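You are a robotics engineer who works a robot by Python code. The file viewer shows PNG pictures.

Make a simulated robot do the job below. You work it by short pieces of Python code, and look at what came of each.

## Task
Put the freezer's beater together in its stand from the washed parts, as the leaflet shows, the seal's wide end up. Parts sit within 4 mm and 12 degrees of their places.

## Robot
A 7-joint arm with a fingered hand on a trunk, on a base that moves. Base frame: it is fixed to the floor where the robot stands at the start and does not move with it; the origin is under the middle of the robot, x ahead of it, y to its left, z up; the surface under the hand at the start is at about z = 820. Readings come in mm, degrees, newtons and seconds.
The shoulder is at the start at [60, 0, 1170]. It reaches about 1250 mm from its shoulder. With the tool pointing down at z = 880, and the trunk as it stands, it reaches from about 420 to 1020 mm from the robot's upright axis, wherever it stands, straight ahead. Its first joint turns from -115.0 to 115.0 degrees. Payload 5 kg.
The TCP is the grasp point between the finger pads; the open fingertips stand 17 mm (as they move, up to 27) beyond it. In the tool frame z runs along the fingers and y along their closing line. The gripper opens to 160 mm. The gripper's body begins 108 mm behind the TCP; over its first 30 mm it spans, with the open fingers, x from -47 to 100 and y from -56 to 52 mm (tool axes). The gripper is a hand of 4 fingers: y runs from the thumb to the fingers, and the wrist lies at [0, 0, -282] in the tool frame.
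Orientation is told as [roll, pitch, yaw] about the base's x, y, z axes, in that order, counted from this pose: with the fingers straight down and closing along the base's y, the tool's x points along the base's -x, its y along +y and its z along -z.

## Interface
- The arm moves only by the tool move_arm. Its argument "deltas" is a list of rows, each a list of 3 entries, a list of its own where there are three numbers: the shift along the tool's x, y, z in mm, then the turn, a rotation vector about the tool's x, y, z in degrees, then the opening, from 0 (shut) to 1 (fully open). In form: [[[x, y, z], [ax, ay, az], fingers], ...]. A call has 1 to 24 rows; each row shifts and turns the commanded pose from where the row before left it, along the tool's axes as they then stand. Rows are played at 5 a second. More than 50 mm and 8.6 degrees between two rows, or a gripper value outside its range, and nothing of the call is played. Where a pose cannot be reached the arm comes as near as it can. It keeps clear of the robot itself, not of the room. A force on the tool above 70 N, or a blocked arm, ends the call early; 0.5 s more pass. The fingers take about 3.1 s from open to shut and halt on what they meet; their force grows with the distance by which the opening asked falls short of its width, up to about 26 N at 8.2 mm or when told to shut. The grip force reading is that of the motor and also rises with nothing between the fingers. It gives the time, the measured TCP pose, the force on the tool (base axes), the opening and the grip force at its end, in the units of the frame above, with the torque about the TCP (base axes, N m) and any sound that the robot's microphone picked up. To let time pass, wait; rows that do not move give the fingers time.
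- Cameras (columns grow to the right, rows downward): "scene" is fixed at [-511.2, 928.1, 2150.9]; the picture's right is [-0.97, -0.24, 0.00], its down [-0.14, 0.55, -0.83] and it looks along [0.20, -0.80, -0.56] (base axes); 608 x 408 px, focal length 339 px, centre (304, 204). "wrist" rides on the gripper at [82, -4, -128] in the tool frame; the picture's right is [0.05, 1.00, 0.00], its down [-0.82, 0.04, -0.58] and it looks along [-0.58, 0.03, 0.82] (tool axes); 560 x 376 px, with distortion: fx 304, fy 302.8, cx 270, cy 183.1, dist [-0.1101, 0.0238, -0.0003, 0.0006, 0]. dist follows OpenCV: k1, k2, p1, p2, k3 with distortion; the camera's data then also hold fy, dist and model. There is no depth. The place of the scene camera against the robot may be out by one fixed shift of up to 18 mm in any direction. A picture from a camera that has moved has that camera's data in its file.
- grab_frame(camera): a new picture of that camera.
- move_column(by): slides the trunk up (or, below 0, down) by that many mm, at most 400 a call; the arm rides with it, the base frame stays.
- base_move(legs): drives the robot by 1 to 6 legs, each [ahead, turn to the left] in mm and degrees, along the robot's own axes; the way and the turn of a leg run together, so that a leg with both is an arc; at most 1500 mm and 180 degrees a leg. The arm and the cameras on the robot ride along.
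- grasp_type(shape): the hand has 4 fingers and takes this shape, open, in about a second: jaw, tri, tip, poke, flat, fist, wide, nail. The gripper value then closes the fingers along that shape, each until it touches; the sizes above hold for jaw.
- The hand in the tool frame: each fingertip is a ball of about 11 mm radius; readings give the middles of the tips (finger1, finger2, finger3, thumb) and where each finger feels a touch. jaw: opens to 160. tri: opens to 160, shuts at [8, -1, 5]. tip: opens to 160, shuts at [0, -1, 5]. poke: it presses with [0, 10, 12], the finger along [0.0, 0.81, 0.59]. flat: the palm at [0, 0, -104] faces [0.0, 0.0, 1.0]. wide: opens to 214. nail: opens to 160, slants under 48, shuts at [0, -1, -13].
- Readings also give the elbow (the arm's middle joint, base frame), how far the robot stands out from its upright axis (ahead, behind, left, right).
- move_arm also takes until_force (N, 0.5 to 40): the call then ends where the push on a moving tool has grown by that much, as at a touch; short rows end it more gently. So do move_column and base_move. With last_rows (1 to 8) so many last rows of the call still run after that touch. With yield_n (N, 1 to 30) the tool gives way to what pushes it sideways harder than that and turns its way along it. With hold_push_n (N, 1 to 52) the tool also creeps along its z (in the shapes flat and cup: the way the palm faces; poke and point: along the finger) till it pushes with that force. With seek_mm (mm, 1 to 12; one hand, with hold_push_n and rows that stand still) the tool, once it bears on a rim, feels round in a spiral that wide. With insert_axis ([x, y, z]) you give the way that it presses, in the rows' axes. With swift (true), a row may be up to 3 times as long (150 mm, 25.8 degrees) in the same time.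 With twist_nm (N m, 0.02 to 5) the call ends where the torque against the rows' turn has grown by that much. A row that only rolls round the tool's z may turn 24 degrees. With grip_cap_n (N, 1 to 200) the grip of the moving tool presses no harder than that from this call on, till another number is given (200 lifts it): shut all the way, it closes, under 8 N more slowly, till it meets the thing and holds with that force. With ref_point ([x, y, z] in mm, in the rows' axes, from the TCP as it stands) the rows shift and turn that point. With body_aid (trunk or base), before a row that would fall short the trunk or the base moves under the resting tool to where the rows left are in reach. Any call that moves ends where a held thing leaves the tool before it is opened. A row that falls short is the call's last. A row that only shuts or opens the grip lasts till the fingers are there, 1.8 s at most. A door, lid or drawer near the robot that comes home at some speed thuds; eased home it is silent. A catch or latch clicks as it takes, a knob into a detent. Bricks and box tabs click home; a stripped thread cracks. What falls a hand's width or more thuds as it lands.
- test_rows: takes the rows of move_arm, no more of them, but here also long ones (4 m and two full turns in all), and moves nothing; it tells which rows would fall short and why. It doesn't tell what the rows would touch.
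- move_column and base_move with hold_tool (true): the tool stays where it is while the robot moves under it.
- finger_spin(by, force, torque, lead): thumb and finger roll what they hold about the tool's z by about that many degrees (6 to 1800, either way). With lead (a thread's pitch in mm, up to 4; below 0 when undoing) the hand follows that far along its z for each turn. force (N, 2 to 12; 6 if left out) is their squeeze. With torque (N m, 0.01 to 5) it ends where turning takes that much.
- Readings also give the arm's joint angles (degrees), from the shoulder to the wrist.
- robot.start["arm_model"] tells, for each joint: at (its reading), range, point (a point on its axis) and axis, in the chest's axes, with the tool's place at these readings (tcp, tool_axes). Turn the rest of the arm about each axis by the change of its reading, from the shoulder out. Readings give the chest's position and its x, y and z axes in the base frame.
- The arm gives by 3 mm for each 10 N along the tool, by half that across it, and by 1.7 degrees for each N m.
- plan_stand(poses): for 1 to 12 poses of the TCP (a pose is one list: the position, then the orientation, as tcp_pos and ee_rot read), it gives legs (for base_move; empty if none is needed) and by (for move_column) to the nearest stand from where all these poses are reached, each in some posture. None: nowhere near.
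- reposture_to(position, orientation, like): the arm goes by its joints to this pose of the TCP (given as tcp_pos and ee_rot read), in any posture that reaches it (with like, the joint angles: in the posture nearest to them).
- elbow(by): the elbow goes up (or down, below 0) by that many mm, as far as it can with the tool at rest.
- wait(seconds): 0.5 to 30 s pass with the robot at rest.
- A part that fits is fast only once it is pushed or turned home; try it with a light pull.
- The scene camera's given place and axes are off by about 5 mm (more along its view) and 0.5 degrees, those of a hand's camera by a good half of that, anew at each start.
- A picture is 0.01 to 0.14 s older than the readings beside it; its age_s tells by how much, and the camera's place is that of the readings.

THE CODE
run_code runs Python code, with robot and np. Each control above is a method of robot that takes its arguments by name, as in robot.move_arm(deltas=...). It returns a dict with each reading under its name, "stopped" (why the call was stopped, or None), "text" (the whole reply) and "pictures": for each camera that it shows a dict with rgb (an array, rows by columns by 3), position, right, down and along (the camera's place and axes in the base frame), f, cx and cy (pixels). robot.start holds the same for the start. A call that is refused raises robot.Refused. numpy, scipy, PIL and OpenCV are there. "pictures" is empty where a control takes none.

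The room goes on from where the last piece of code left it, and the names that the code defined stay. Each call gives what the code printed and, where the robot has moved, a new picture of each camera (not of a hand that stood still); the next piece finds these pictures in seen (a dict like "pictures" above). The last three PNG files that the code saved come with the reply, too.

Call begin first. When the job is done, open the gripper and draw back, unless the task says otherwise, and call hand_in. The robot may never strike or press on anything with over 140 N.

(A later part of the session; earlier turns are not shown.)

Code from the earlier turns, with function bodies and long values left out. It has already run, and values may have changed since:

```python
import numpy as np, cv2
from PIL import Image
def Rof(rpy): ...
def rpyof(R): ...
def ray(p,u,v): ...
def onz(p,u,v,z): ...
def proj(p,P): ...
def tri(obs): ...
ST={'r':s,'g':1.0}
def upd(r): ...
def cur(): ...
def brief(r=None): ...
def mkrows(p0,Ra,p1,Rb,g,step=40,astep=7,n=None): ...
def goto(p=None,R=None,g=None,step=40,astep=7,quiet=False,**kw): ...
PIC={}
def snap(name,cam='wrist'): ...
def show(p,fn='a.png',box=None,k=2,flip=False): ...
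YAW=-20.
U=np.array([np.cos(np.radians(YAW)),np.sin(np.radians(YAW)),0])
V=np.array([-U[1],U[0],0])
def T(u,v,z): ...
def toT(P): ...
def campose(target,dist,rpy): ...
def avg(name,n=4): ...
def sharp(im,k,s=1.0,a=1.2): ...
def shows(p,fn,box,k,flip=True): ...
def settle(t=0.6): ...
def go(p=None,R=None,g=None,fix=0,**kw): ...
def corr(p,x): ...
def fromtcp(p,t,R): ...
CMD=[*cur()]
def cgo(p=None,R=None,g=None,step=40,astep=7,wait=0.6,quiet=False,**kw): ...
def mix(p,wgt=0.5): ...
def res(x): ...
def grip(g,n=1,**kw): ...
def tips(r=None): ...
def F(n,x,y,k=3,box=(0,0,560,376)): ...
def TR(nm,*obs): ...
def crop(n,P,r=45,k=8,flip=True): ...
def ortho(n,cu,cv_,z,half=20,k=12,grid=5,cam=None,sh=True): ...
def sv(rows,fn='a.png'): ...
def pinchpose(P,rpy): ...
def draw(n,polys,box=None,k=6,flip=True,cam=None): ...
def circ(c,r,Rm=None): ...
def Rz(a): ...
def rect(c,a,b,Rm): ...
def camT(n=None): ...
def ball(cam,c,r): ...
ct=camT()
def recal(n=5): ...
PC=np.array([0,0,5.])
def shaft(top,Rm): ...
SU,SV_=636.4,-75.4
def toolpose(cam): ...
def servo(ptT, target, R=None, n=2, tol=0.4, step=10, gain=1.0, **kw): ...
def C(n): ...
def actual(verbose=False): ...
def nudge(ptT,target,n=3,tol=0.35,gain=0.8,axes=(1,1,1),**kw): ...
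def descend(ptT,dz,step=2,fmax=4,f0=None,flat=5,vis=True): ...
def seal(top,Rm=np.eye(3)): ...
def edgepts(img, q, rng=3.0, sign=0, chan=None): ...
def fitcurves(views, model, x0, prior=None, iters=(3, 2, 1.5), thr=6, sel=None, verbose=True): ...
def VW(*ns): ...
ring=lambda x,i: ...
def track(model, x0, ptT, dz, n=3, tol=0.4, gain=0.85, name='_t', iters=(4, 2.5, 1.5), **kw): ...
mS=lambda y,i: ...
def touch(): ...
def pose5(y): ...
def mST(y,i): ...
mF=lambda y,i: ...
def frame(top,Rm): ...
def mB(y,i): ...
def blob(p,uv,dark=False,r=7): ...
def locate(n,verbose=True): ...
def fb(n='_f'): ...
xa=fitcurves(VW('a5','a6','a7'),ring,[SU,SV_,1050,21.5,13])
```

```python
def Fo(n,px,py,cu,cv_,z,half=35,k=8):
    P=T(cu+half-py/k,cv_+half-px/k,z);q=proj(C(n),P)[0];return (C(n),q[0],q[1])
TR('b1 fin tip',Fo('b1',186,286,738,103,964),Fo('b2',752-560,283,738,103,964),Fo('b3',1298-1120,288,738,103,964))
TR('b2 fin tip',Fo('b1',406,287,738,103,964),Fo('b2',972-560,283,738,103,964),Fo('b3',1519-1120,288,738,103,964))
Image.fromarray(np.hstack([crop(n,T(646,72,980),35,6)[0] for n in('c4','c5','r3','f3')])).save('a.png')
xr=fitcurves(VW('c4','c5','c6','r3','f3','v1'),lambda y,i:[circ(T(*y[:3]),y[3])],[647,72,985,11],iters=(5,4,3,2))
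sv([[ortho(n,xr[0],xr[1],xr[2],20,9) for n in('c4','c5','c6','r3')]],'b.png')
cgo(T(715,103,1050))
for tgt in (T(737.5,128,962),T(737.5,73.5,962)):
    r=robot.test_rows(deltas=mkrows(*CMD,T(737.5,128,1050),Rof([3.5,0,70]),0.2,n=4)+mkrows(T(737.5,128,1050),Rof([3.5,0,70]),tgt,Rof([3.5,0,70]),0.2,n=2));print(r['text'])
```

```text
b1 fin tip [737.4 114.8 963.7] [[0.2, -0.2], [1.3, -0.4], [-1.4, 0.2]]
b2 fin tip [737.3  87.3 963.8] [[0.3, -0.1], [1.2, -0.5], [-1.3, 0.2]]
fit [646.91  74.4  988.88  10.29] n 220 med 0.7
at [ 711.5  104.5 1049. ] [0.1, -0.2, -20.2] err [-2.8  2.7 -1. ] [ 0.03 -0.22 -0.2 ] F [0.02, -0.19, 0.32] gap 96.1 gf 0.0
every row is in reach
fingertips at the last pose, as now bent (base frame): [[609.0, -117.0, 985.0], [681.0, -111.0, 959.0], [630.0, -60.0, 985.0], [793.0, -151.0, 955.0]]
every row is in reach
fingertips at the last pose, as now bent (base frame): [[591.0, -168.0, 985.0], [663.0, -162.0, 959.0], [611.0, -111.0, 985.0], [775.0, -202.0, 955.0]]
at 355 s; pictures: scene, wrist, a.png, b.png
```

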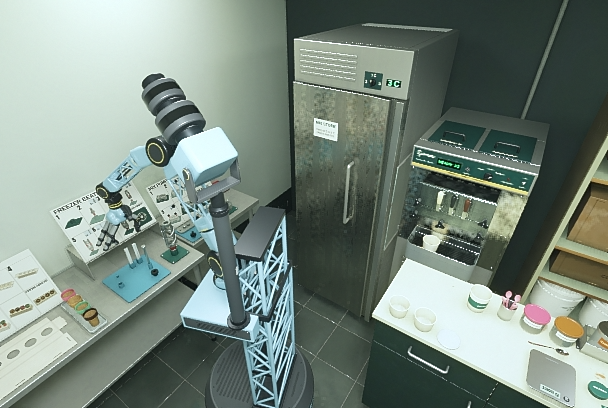

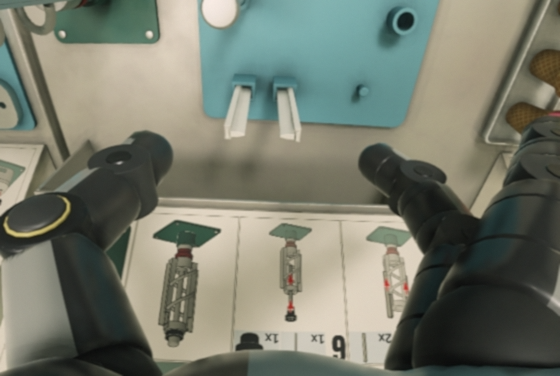

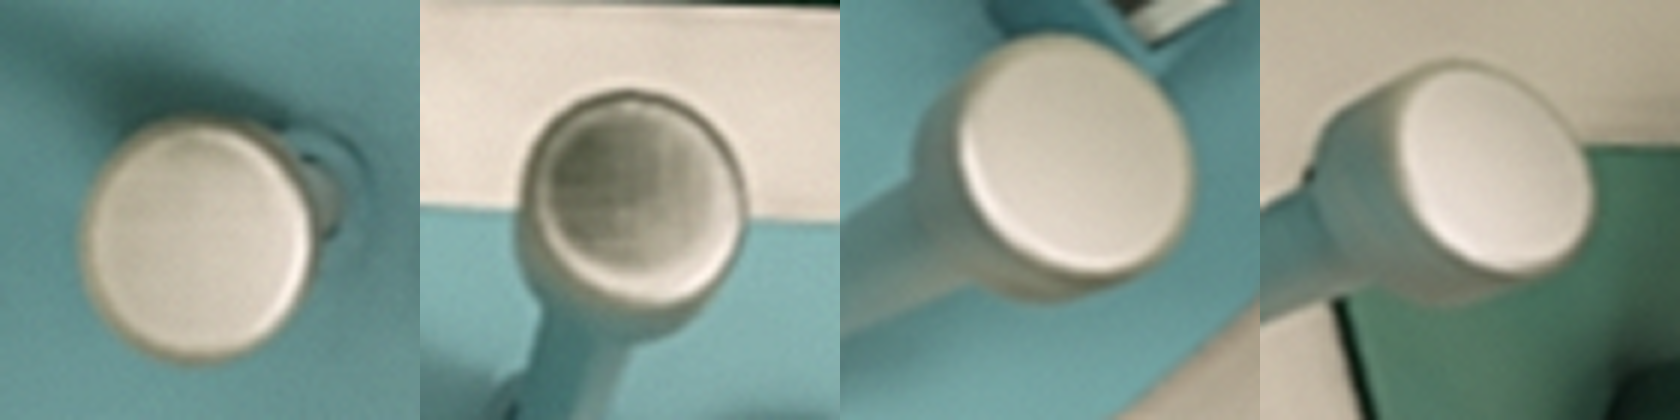

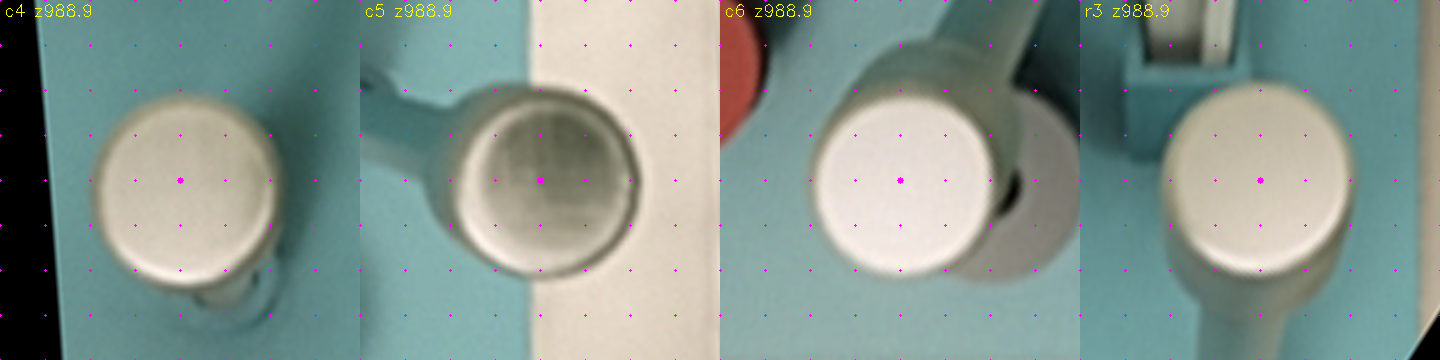

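```python
def onx(u,v,x):
    o,d=ray(ct,u,v);return (o+d*(x-o[0])/d[0]).round(1)
print('mid DIP',onx(370,166,11),'mid PIP',onx(425,224,12),'PIP outer',onx(468,232,12),'thumb IP',onx(172,160,14),'thumb knuckle',onx(85,205,17),onx(42,215,17))
print('tucked finger1 DIP',onx(490,118,41),'PIP',onx(520,158,42))
cgo(T(737.4,128.4,1050),[3.5,0,70],g=0.15,astep=6); print(ST['r']['joint angles'])
cgo(T(737.4,128.4,1000),step=10,until_force=2); avg('b4')
def blade(top,Rm,L=137):
    # top: centre of the base's top; Rm x: toward the fin
    ex,ey,ez=Rm.T;y=(255,255,0);c=(0,255,255)
    prof=np.array([[-2.5,6],[2.5,6],[2.5,2.6],[8,2.4],[13.6,1.1],[13.6,-1.1],[8,-2.4],[2.5,-2.6],[2.5,-6],[-2.5,-6],[-2.5,6]])
    P=top+prof[:,:1]*ex+prof[:,1:]*ey
    out=[(P-ez*1.5,y),(P-L*ez,c)]
    for i in(0,1,4,5,8,9): out.append((np.array([P[i]-3*ez,P[i]-L*ez]),(255,128,0)))
    return out
B1=T(737.4,128.4,965);B2=T(737.3,73.7,965)
Image.fromarray(draw('b4',blade(B1,Rz(YAW-90))+blade(B2,Rz(YAW+90)),(200,20,340,190),7)).save('a.png')
```

```text
mid DIP [ 11.   45.4 -15.5] mid PIP [ 12.   54.5 -53.9] PIP outer [ 12.   69.1 -57.3] thumb IP [ 14.  -39.3 -23.6] thumb knuckle [ 17.  -58.1 -57.7] [ 17.  -69.2 -63.5]
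tucked finger1 DIP [ 41.   84.4 -24. ] PIP [ 42.   72.1 -57.4]
at [ 737.1  128.6 1051.2] [3.4, 0.1, 70.1] err [-0.2  0.3  1.2] [-0.13 -0.06  0.1 ] F [-0.04, 0.26, 0.0] gap 24.7 gf 0.0
[38.4, 38.5, 39.7, 93.1, -26.0, 61.6, -151.0]
at [ 735.5  130.1 1000.2] [3.4, 0.1, 70.1] err [-1.2  2.2  0.2] [-0.13 -0.06  0.1 ] F [-0.01, -0.03, -0.22] gap 24.7 gf 0.0
at 363 s; pictures: scene, wrist, a.png
```

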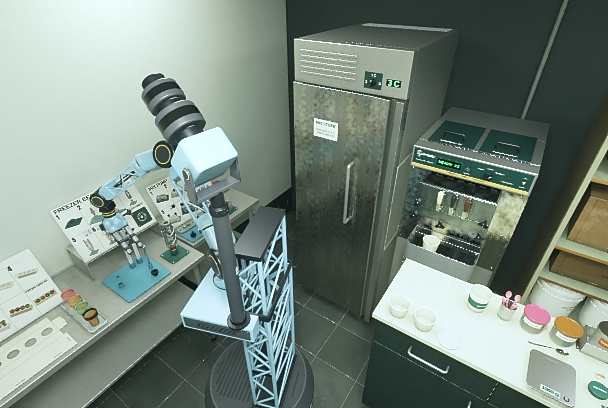

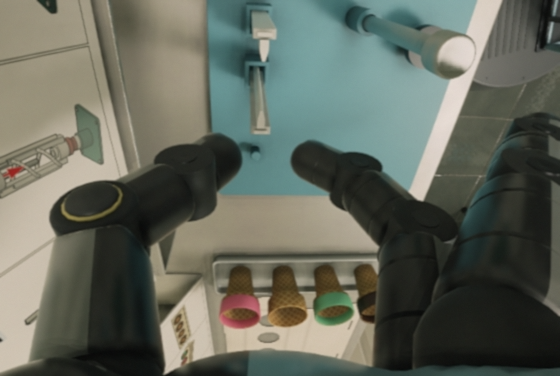

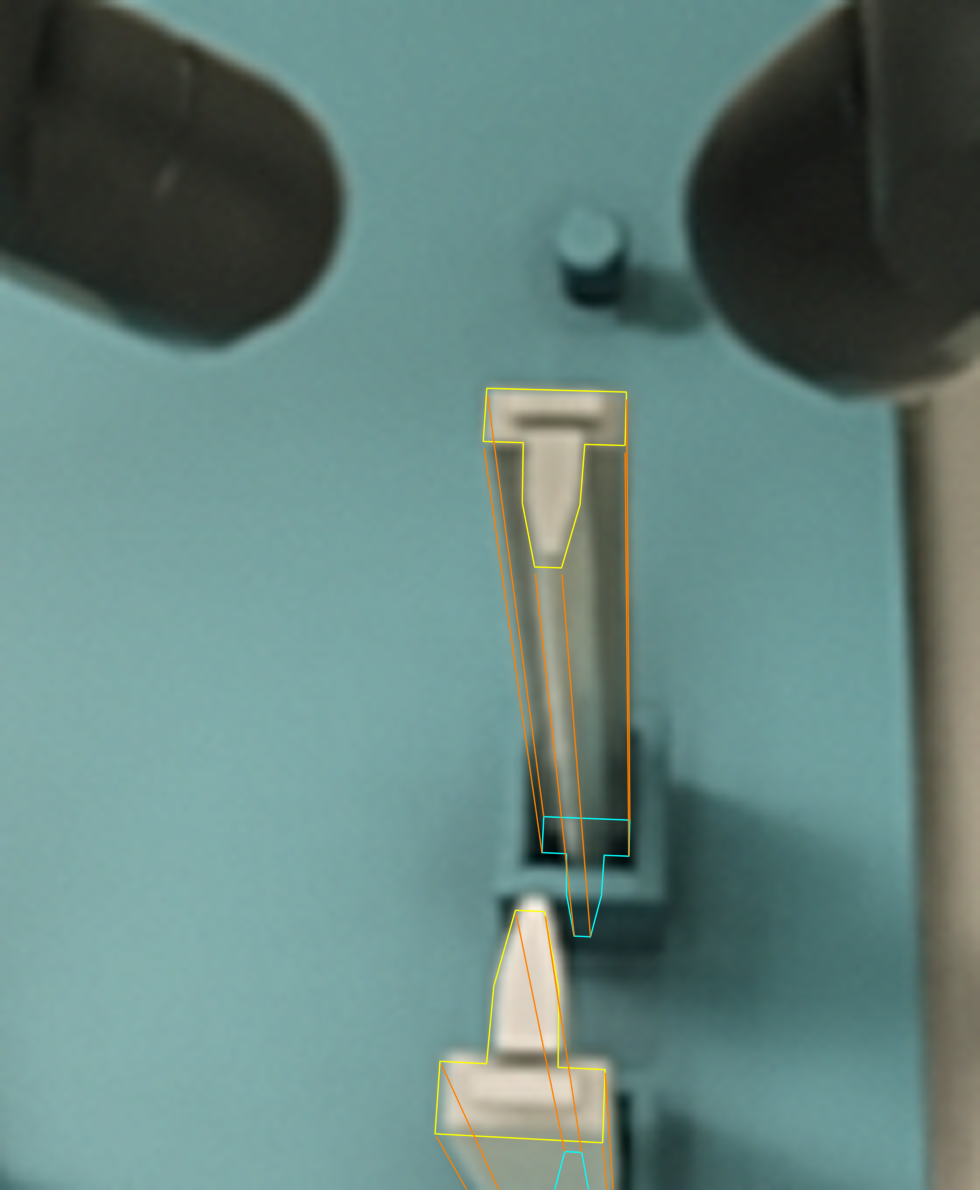

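```python
def seg(a,b,n=8,m=0.15): return np.array(a)+np.linspace(m,1-m,n)[:,None]*(np.array(b)-np.array(a))
def bladeTopEdges(top,Rm):
    ex,ey,ez=Rm.T;P=lambda a,b,c=1.5:top+a*ex+b*ey-c*ez
    return [seg(P(-2.5,6),P(2.5,6),5,.25),seg(P(-2.5,-6),P(2.5,-6),5,.25),seg(P(-2.5,-6),P(-2.5,6),10),seg(P(2.5,2.5),P(8,2.3),5),seg(P(2.5,-2.5),P(8,-2.3),5),seg(P(2.5,6),P(2.5,2.6),3,.3),seg(P(2.5,-6),P(2.5,-2.6),3,.3)]
mB1=lambda y,i:bladeTopEdges(T(y[0],y[1],965),Rz(YAW-90))
x=track(mB1,[737.3,128.6],PC,978,n=1,until_force=2,iters=(2.5,2,1.5))
x=track(mB1,x,PC,956.5,n=3,until_force=2,gain=0.6,iters=(2.5,2,1.5))
Image.fromarray(draw('_t',blade(T(x[0],x[1],965),Rz(YAW-90)),(200,50,340,200),7)).save('a.png')
```

```text
part [737.55 128.3 ] left [  2.62  -0.72 -17.5 ] F [-0.01, -0.03, -0.22]
  part [737.5  127.86] left [-0.18  0.21 -0.38] F [-0.22, 0.14, 0.1]
  part [737.48 127.89] left [ -0.2    0.23 -21.88] F [-0.22, 0.14, 0.1]
  part [737.12 128.05] left [-0.72  0.9  -0.12] F [-0.24, -0.06, -0.28]
  part [736.75 127.39] left [ 0.03 -1.09  1.4 ] F [-0.41, 0.1, -0.01]
  part [736.5  127.36] left [-0.15 -0.76 -0.22] F [0.01, 0.23, 0.48]
at 369 s; pictures: scene, wrist, a.png
```

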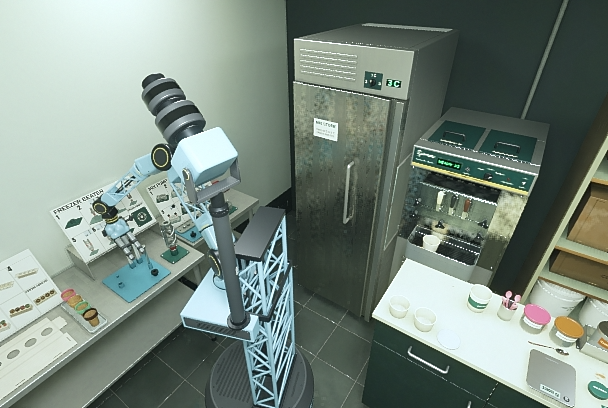

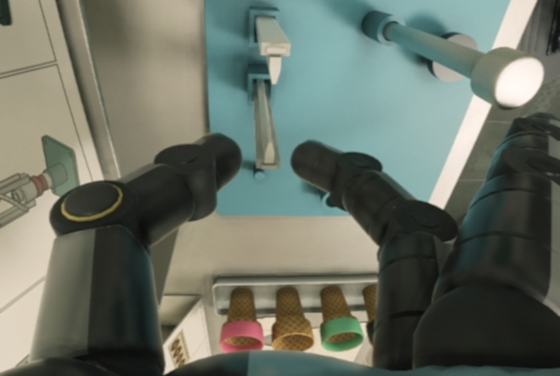

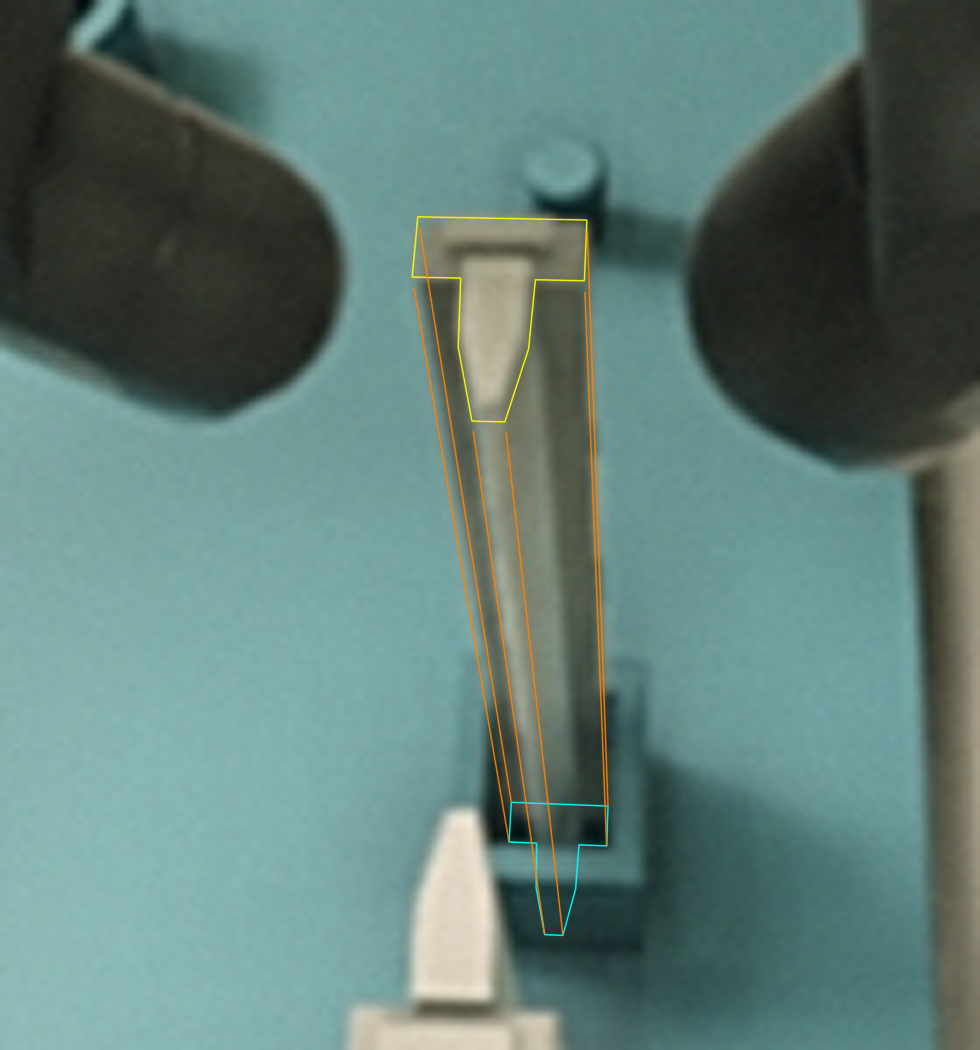

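```python
avg('b5'); tB,RB=toolpose(C('b5'))
grip(0.1,2); grip(0.0,5,grip_cap_n=14); settle(); touch(); avg('b6')
cgo(CMD[0]+[0,0,12],step=2); touch(); avg('b7')
sv([[sharp(PIC[n]['rgb'][50:200,225:305],7)[::-1,::-1] for n in('b5','b6','b7')]])
```

```text
gap 13.3 gf 13.9 touch [None, [-0.3, 5.2, 3.9], None, [0.3, -6.8, 3.6]] F [-0.57, 0.21, -0.03]
at [738.7 128.9 974. ] [3.4, 0.1, 70.1] err [-0.3  1.3  0.6] [-0.13 -0.06  0.1 ] F [0.26, -0.32, 0.0] gap 13.3 gf 13.8
gap 13.3 gf 13.8 touch [None, [-0.1, 5.4, 3.6], None, [0.1, -7.5, 3.1]] F [0.26, -0.32, 0.0]
at 374 s; pictures: scene, wrist, a.png
```

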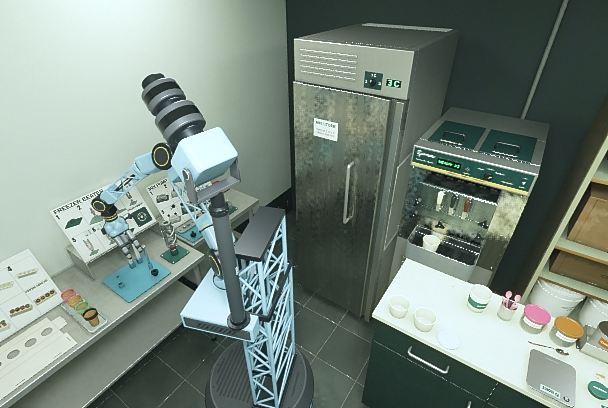

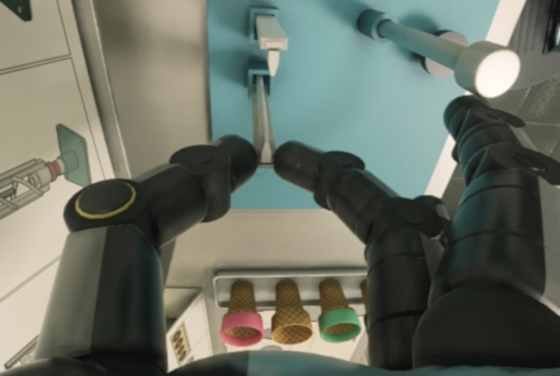

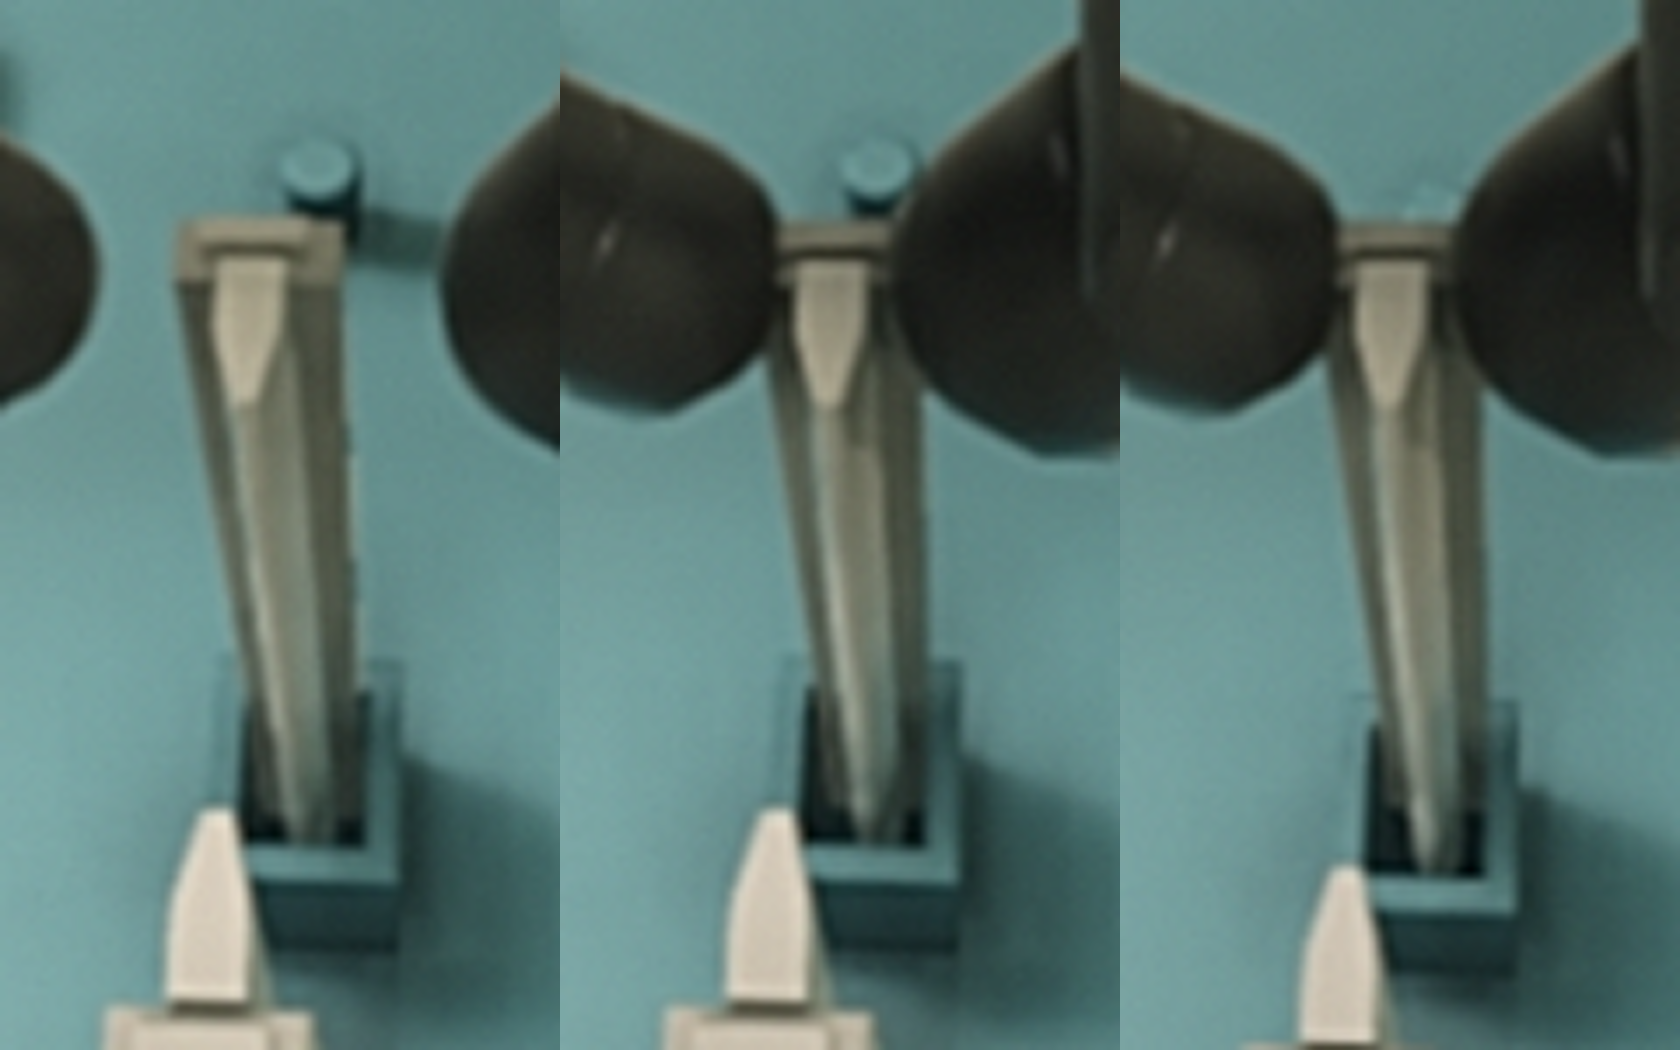

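```python
tips(); settle(); tips()
cgo(CMD[0]+[0,0,25],step=3); tips(); avg('b8')
cgo(CMD[0]+[0,0,100],step=10); tips(); avg('b9')
topT=RB.T@(T(736.5,127.9,965)-tB); RT=RB.T@Rz(YAW-90);print(topT)
sv([[draw(n,blade(topT,RT)[:2],(225,50,305,200),7,cam=ct) for n in('b5','b8','b9')]])
```

```text
gap 13.3 gf 13.8 [[30.4, 94.1, 4.4], [-0.1, 13.2, 3.7], [-30.3, 95.1, 4.7], [0.6, -17.1, 3.3]] [('touch', [None, [-0.1, 5.4, 3.6], None, [0.1, -7.5, 3.1]])]
gap 13.3 gf 14.1 [[30.4, 94.1, 4.4], [-0.1, 13.2, 3.7], [-30.3, 95.1, 4.7], [0.6, -17.1, 3.3]] [('touch', [None, [-0.3, 4.4, 4.0], None, [0.2, -7.1, 3.3]])]
at [737.7 129.8 998.8] [3.4, 0.1, 70.1] err [-0.9  2.5  0.4] [-0.13 -0.06  0.1 ] F [-0.22, 0.16, -0.55] gap 13.3 gf 14.8
gap 13.3 gf 14.8 [[30.4, 94.1, 4.4], [-0.1, 13.2, 3.7], [-30.3, 95.1, 4.7], [0.6, -17.1, 3.3]] [('touch', [None, [0.2, 4.8, 3.9], None, [-0.5, -6.6, 3.1]])]
at [ 738.   128.8 1098.8] [3.4, 0.1, 70.1] err [-1.   1.4  0.4] [-0.13 -0.06  0.1 ] F [0.06, 0.09, -0.34] gap 13.2 gf 14.3
gap 13.2 gf 14.3 [[30.4, 94.1, 4.4], [-0.1, 13.2, 3.7], [-30.3, 95.1, 4.7], [0.6, -17.1, 3.3]] [('touch', [None, [0.4, 5.3, 4.0], None, [-0.2, -7.0, 2.2]])]
[ 0.23691862  0.64656976 -3.25665753]
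at 381 s; pictures: scene, wrist, a.png
```

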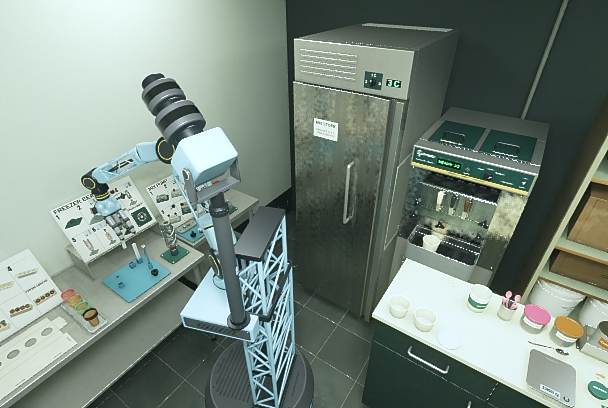

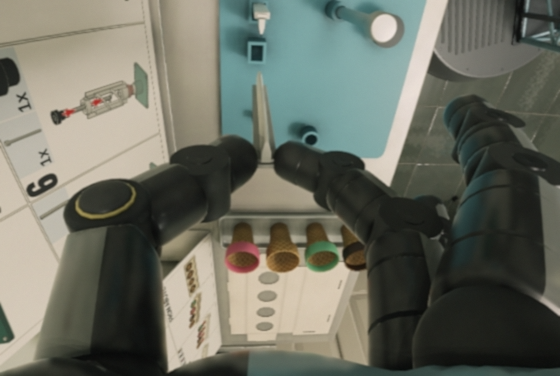

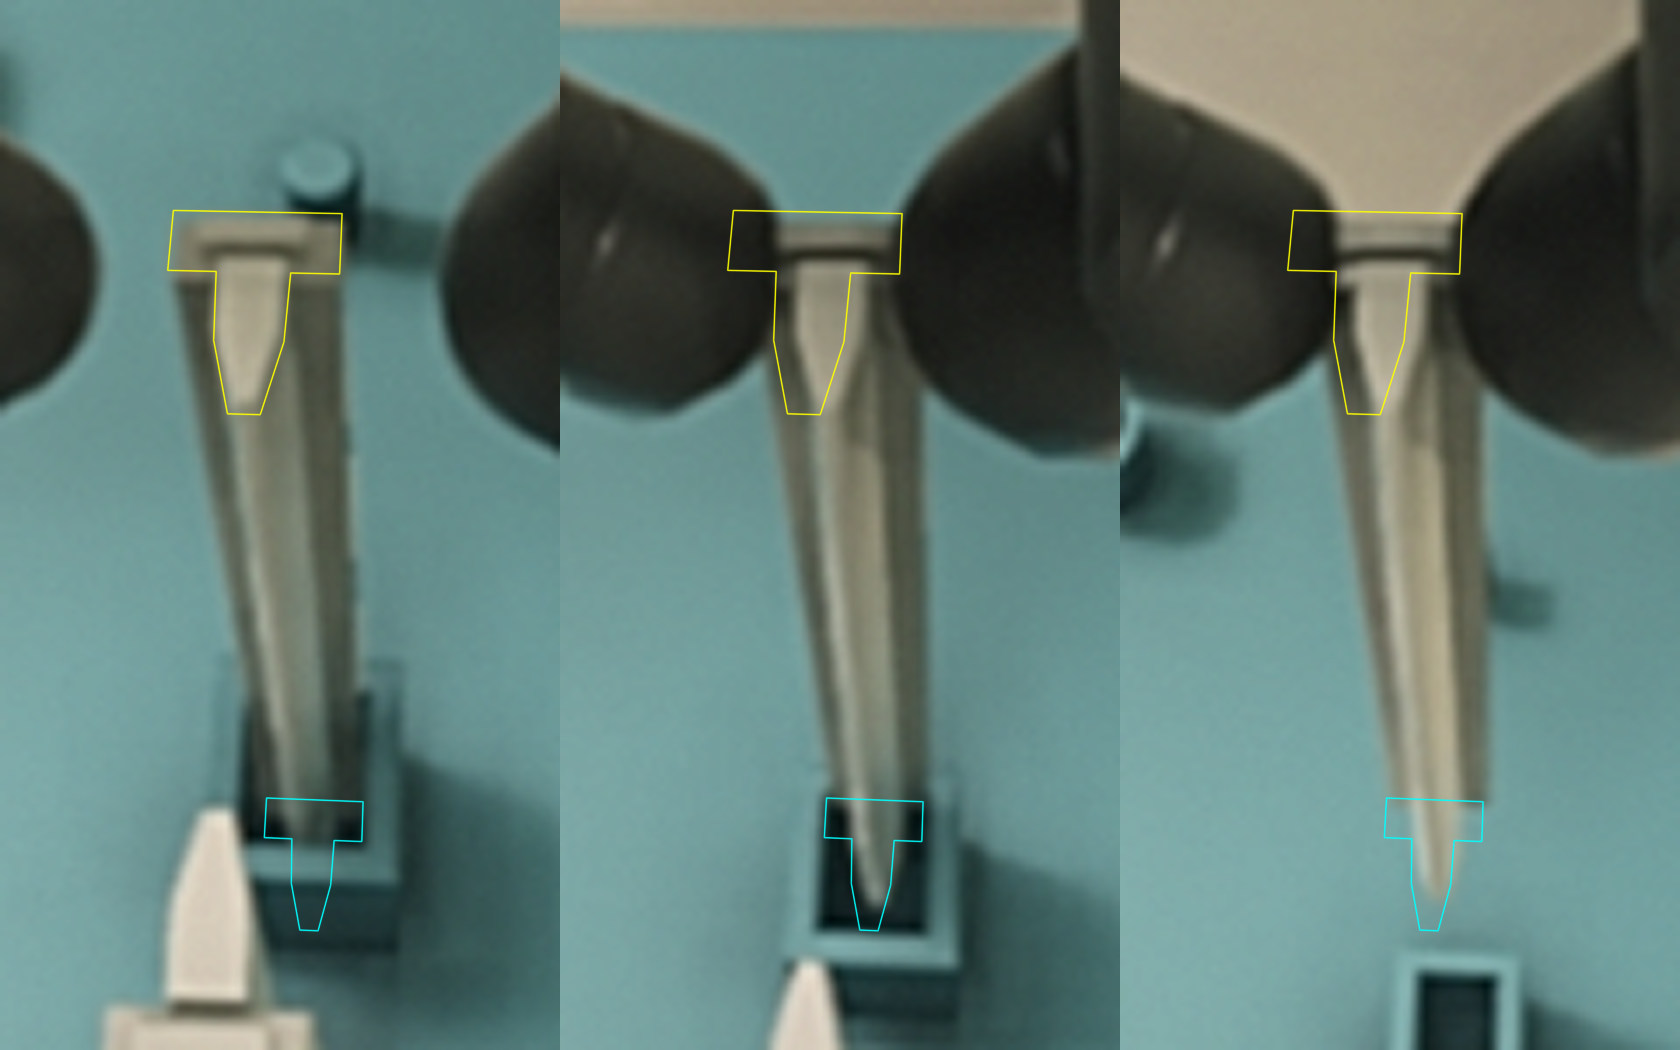

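```python
def pix(px,py,box,k): return box[2]-px/k-.5,box[3]-py/k-.5
def onplane(cam,uv,p0,nrm):
    o,d=ray(cam,*uv);return o+d*((p0-o)@nrm)/(d@nrm)
bx=(225,50,305,200)
for nm,(px,py),xx in [('bot L',(270,803),2.5),('bot R',(367,803),2.5),('fin tip bot',(316,903),13.6),('fin tip top',(267,408),13.6),('shoulder L b5',(177,283),2.5),('shoulder R b5',(343,287),2.5),('top back',(270,225),-1)]:
    P=onplane(ct,pix(px,py,bx,7),topT+xx*RT[:,0],RT[:,0]);print(nm,(RT.T@(P-topT)).round(1))
cgo(CMD[0]*[1,1,0]+[0,0,1220],step=15)
cgo(T(SU+20,SV_+60,1220),[3.5,0,-20],astep=6,step=20,quiet=True)
cgo(T(SU,SV_+27,1220),[3.5,0,-110],astep=6,step=20);touch()
cgo(T(SU,SV_+27,1200),step=5); avg('k1');locate('k1')
shows(PIC['k1'],'a.png',(200,10,330,200),6)
```

```text
bot L [   2.5   -4.6 -122.8]
bot R [   2.5    6.8 -121.3]
fin tip bot [  13.6    1.2 -124.2]
fin tip top [13.6  1.6 -0.5]
shoulder L b5 [ 2.5 -5.5 -3.2]
shoulder R b5 [ 2.5  6.2 -3.3]
top back [-1.   1.  -0.8]
at [ 738.   129.3 1221.3] [3.4, 0.1, 70.1] err [-0.8  1.9  1.3] [-0.13 -0.06  0.1 ] F [-0.25, -0.07, 0.12] gap 13.2 gf 13.8
at [ 634.3  -46.8 1219.7] [3.7, 0.2, -109.8] err [-1.5  2.2 -0.3] [ 0.12 -0.26  0.2 ] F [-0.15, -0.2, -0.24] gap 13.2 gf 14.4
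gap 13.2 gf 14.4 touch [None, [-0.6, 4.7, 4.2], None, [0.1, -6.8, 3.2]] F [-0.15, -0.2, -0.24]
at [ 635.9  -49.3 1199.6] [3.7, 0.2, -109.7] err [-0.8 -0.7 -0.4] [ 0.12 -0.26  0.3 ] F [0.2, 0.3, -0.69] gap 13.2 gf 13.5
screws [0, 2, 3] [ 0.39 -0.48 -0.15  0.13  0.1   0.04] 0.11
at 393 s; pictures: scene, wrist, a.png
```

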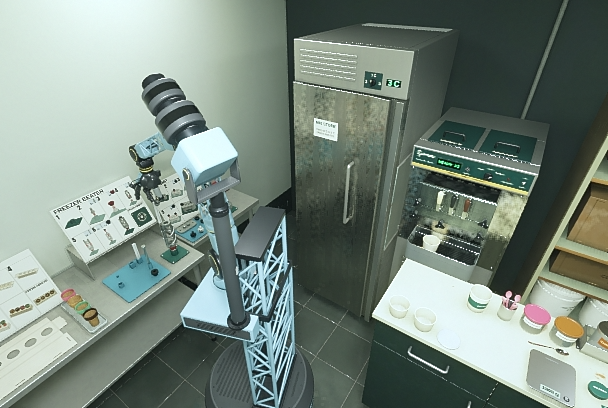

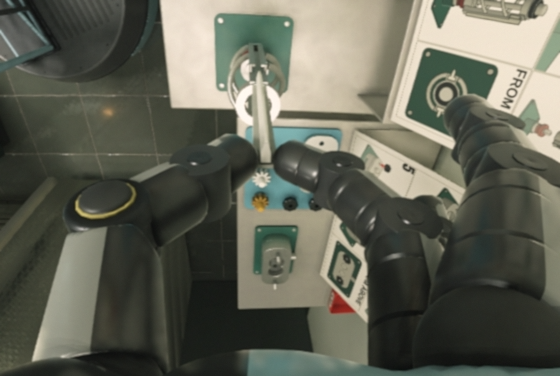

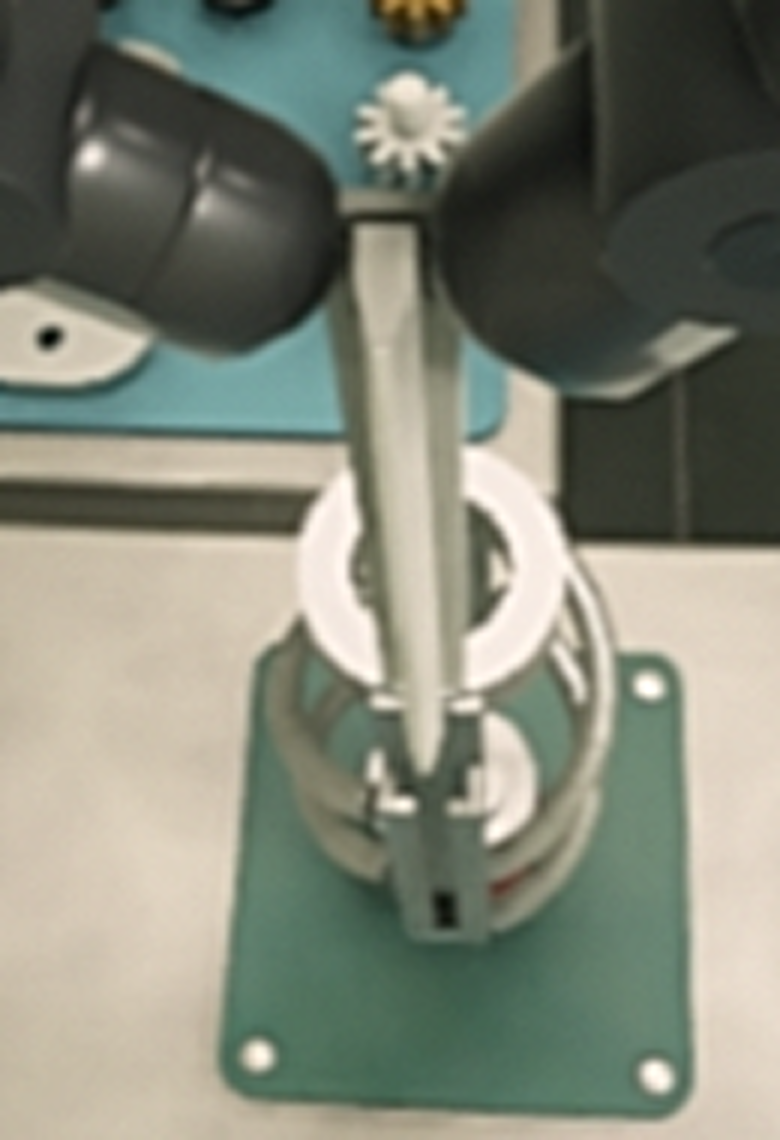

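```python
topT=topT+RT@[0,1.3,0]; botT=topT+RT@[0,-0.2,-124]
FU,FV=636.6,-75.2
def chan(s_,z=1014.5):
    c=T(FU,FV,z);P=lambda a,r:c+a*U+s_*r*V
    return [(np.array([P(6.5,22.5),P(6.5,28),P(3.2,28),P(3.2,30),P(8.7,30),P(8.7,22.5)]),(255,0,0)),(np.array([P(-6.5,22.5),P(-6.5,28),P(-3.2,28),P(-3.2,30),P(-8.7,30),P(-8.7,22.5)]),(255,0,0)),(circ(T(FU,FV,1049.5),21.5),(255,0,0))]
nudge(botT,T(FU,FV+29,1066),n=2,until_force=1.5)
nudge(botT,T(FU,FV+29,1036),n=2,until_force=1.5,gain=0.8,step=3)
avg('k2');locate('k2');t,R=toolpose(C('k2'))
sv([[draw('k2',blade(t+R@topT,R@RT,123)[:2]+chan(1),(225,40,305,180),8),sharp(PIC['k2']['rgb'][40:180,225:305],8)[::-1,::-1]]])
```

```text
pt [ 636.17  -47.87 1079.64] left [  0.43   1.67 -13.64] cmd pt [ 636.   -48.4 1079.3] rpy [   3.83    0.28 -109.74] F [0.2, 0.3, -0.69]
  pt [ 636.63  -46.13 1068.22] left [-0.03 -0.07 -2.22] cmd pt [ 636.3  -47.1 1068.4] rpy [   3.84    0.3  -109.75] F [-0.29, 0.2, -0.3]
  pt [ 636.72  -45.97 1065.68] left [-0.12 -0.23  0.32] cmd pt [ 636.3  -47.1 1066.6] rpy [   3.84    0.24 -109.73] F [-0.4, -0.3, 0.29]
  pt [ 636.72  -45.97 1065.68] left [ -0.12  -0.23 -29.68] cmd pt [ 636.3  -47.1 1066.6] rpy [   3.84    0.24 -109.73] F [-0.4, -0.3, 0.29]
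  pt [ 634.95  -46.44 1042.77] left [ 1.65  0.24 -6.77] cmd pt [ 636.2  -47.3 1042.9] rpy [   3.8    0.2 -109.7] F [-0.45, -0.18, -0.39]
  pt [ 636.09  -45.86 1037.63] left [ 0.51 -0.34 -1.63] cmd pt [ 637.5  -47.1 1037.4] rpy [   3.86    0.22 -109.76] F [0.3, -0.01, -0.41]
screws [0, 2, 3] [ 0.48 -0.22 -0.29  0.07  0.1   0.04] 0.12
at 400 s; pictures: scene, wrist, a.png
```

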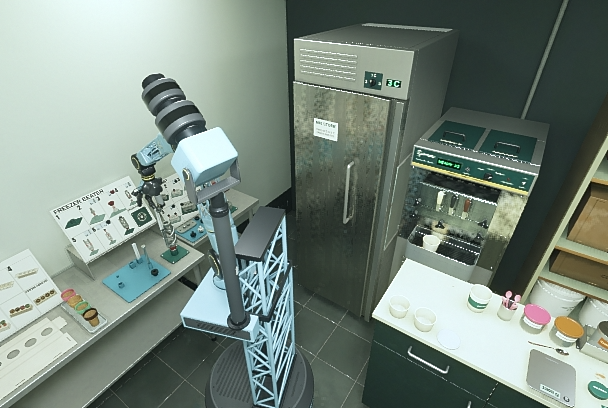

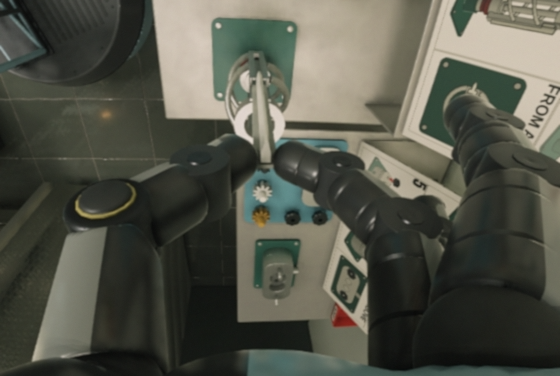

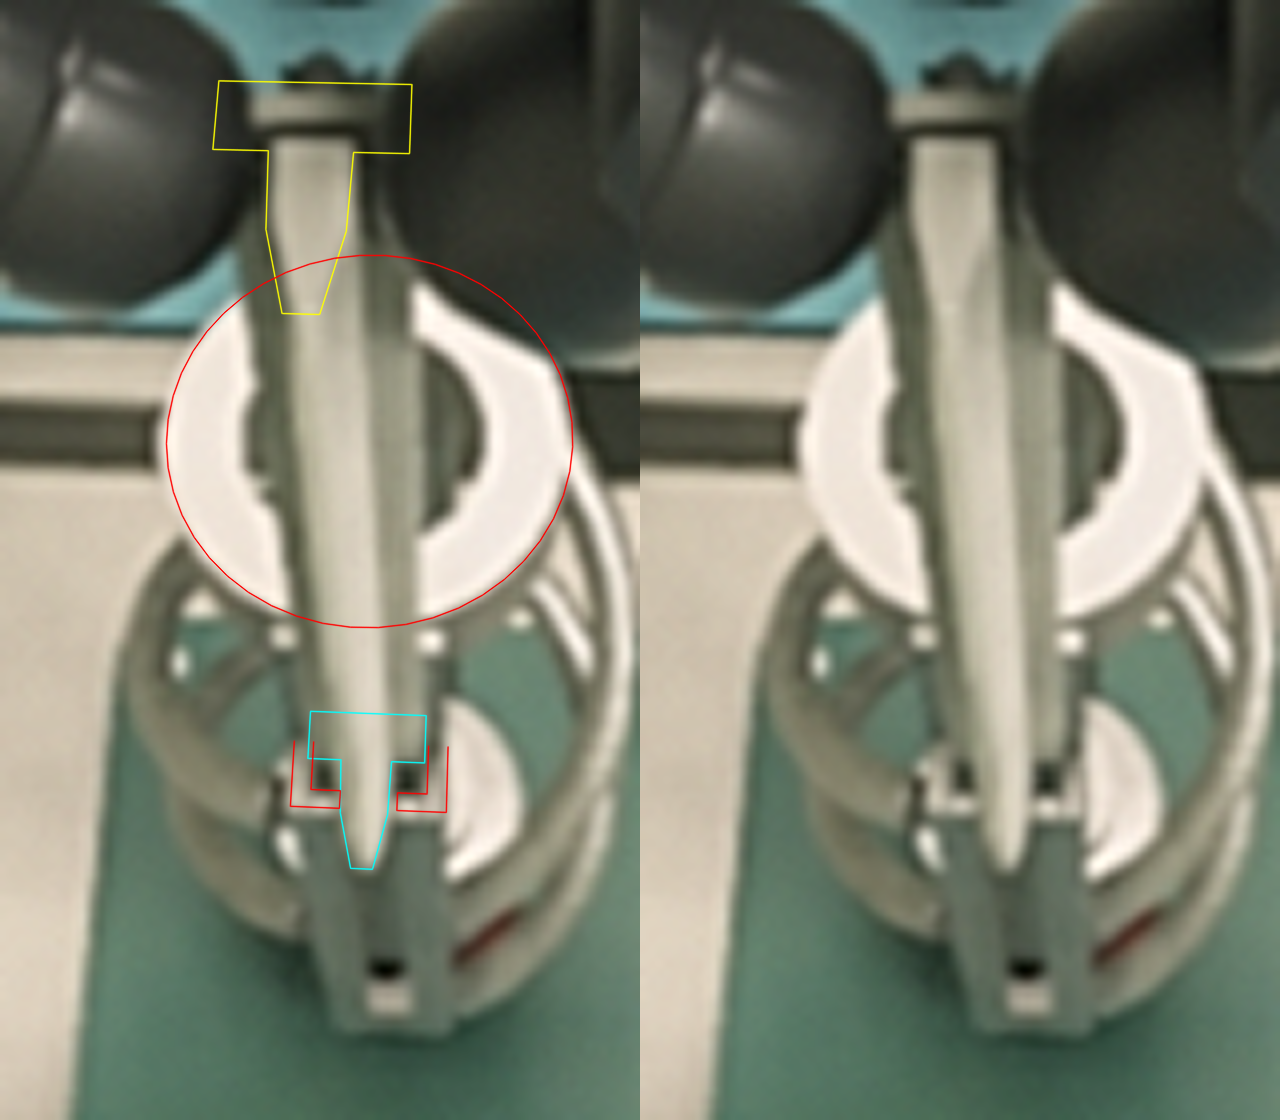

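```python
FU,FV=636.9,-75.0
ims=[]
for i in range(6):
    cgo(CMD[0]+T(0.1,-1,0),quiet=True);avg('_k',3);t,R=toolpose(locate('_k',False))
    print(toT(t+R@botT).round(2),ST['r']['mean force'])
    ims.append(draw('_k',[(blade(t+R@topT,R@RT,123)[1][0],(0,255,255))],(243,55,277,115),8))
sv([ims])
```

```text
[ 636.88  -46.67 1038.61] [-0.49, -0.07, -0.49]
[ 637.72  -47.58 1036.57] [-0.1, 0.2, -0.18]
[ 637.8   -48.99 1036.22] [-0.15, -0.16, 0.13]
[ 638.16  -49.71 1037.32] [0.02, 0.2, 0.29]
[ 638.87  -50.71 1036.58] [-0.08, -0.15, -0.11]
[ 639.74  -51.41 1038.04] [0.23, 0.14, -0.27]
at 406 s; pictures: scene, wrist, a.png
```

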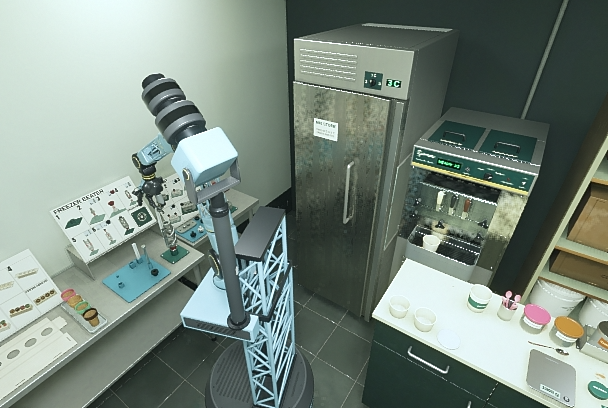

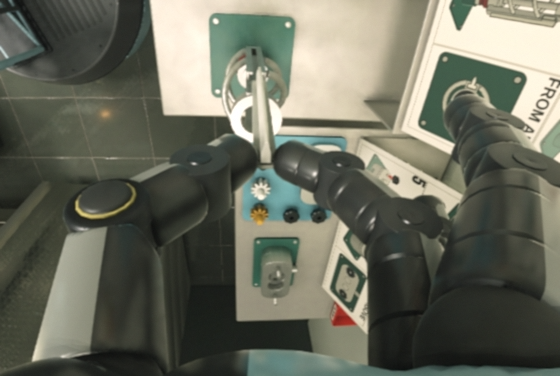

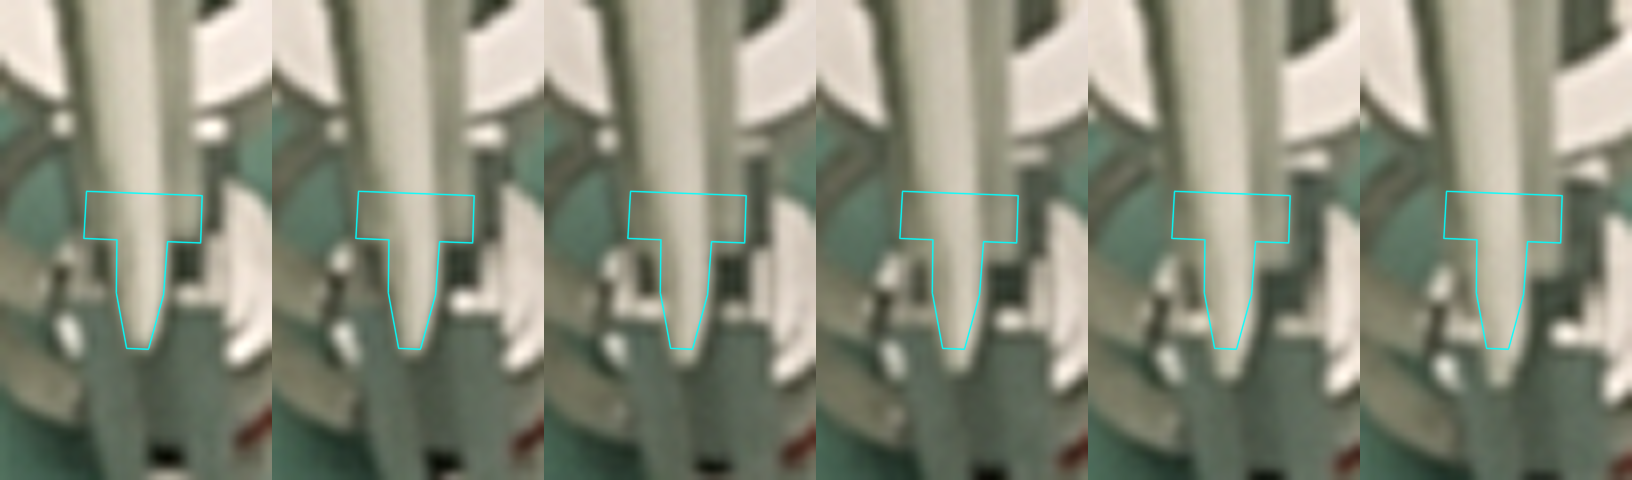

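```python
def look(s_=1,box=(243,55,277,115),L=123):
    avg('_k',3);t,R=toolpose(locate('_k',False))
    print('bot',toT(t+R@botT).round(2),'top',toT(t+R@topT).round(2),'F',toT(ST['r']['mean force']).round(1),ST['r']['finger_gap'])
    return draw('_k',[(blade(t+R@topT,R@RT,L)[1][0],(0,255,255))]+chan(s_)[:2],box,8)
ims=[]
cgo(CMD[0]+T(-2.4,0.3,0),quiet=True,step=1);ims.append(look())
cgo(CMD[0]+T(0,0,-4),quiet=True,step=1);ims.append(look())
sv([ims+[sharp(PIC['_k']['rgb'][55:115,243:277],8)[::-1,::-1]]])
```

```text
bot [ 636.47  -51.29 1037.29] top [ 635.27  -51.67 1161.28] F [ 0.1 -0.2 -0.2] 13.2
bot [ 635.41  -52.29 1033.46] top [ 634.26  -52.59 1157.46] F [-0.2 -0.   0.2] 13.2
at 409 s; pictures: scene, wrist, a.png
```

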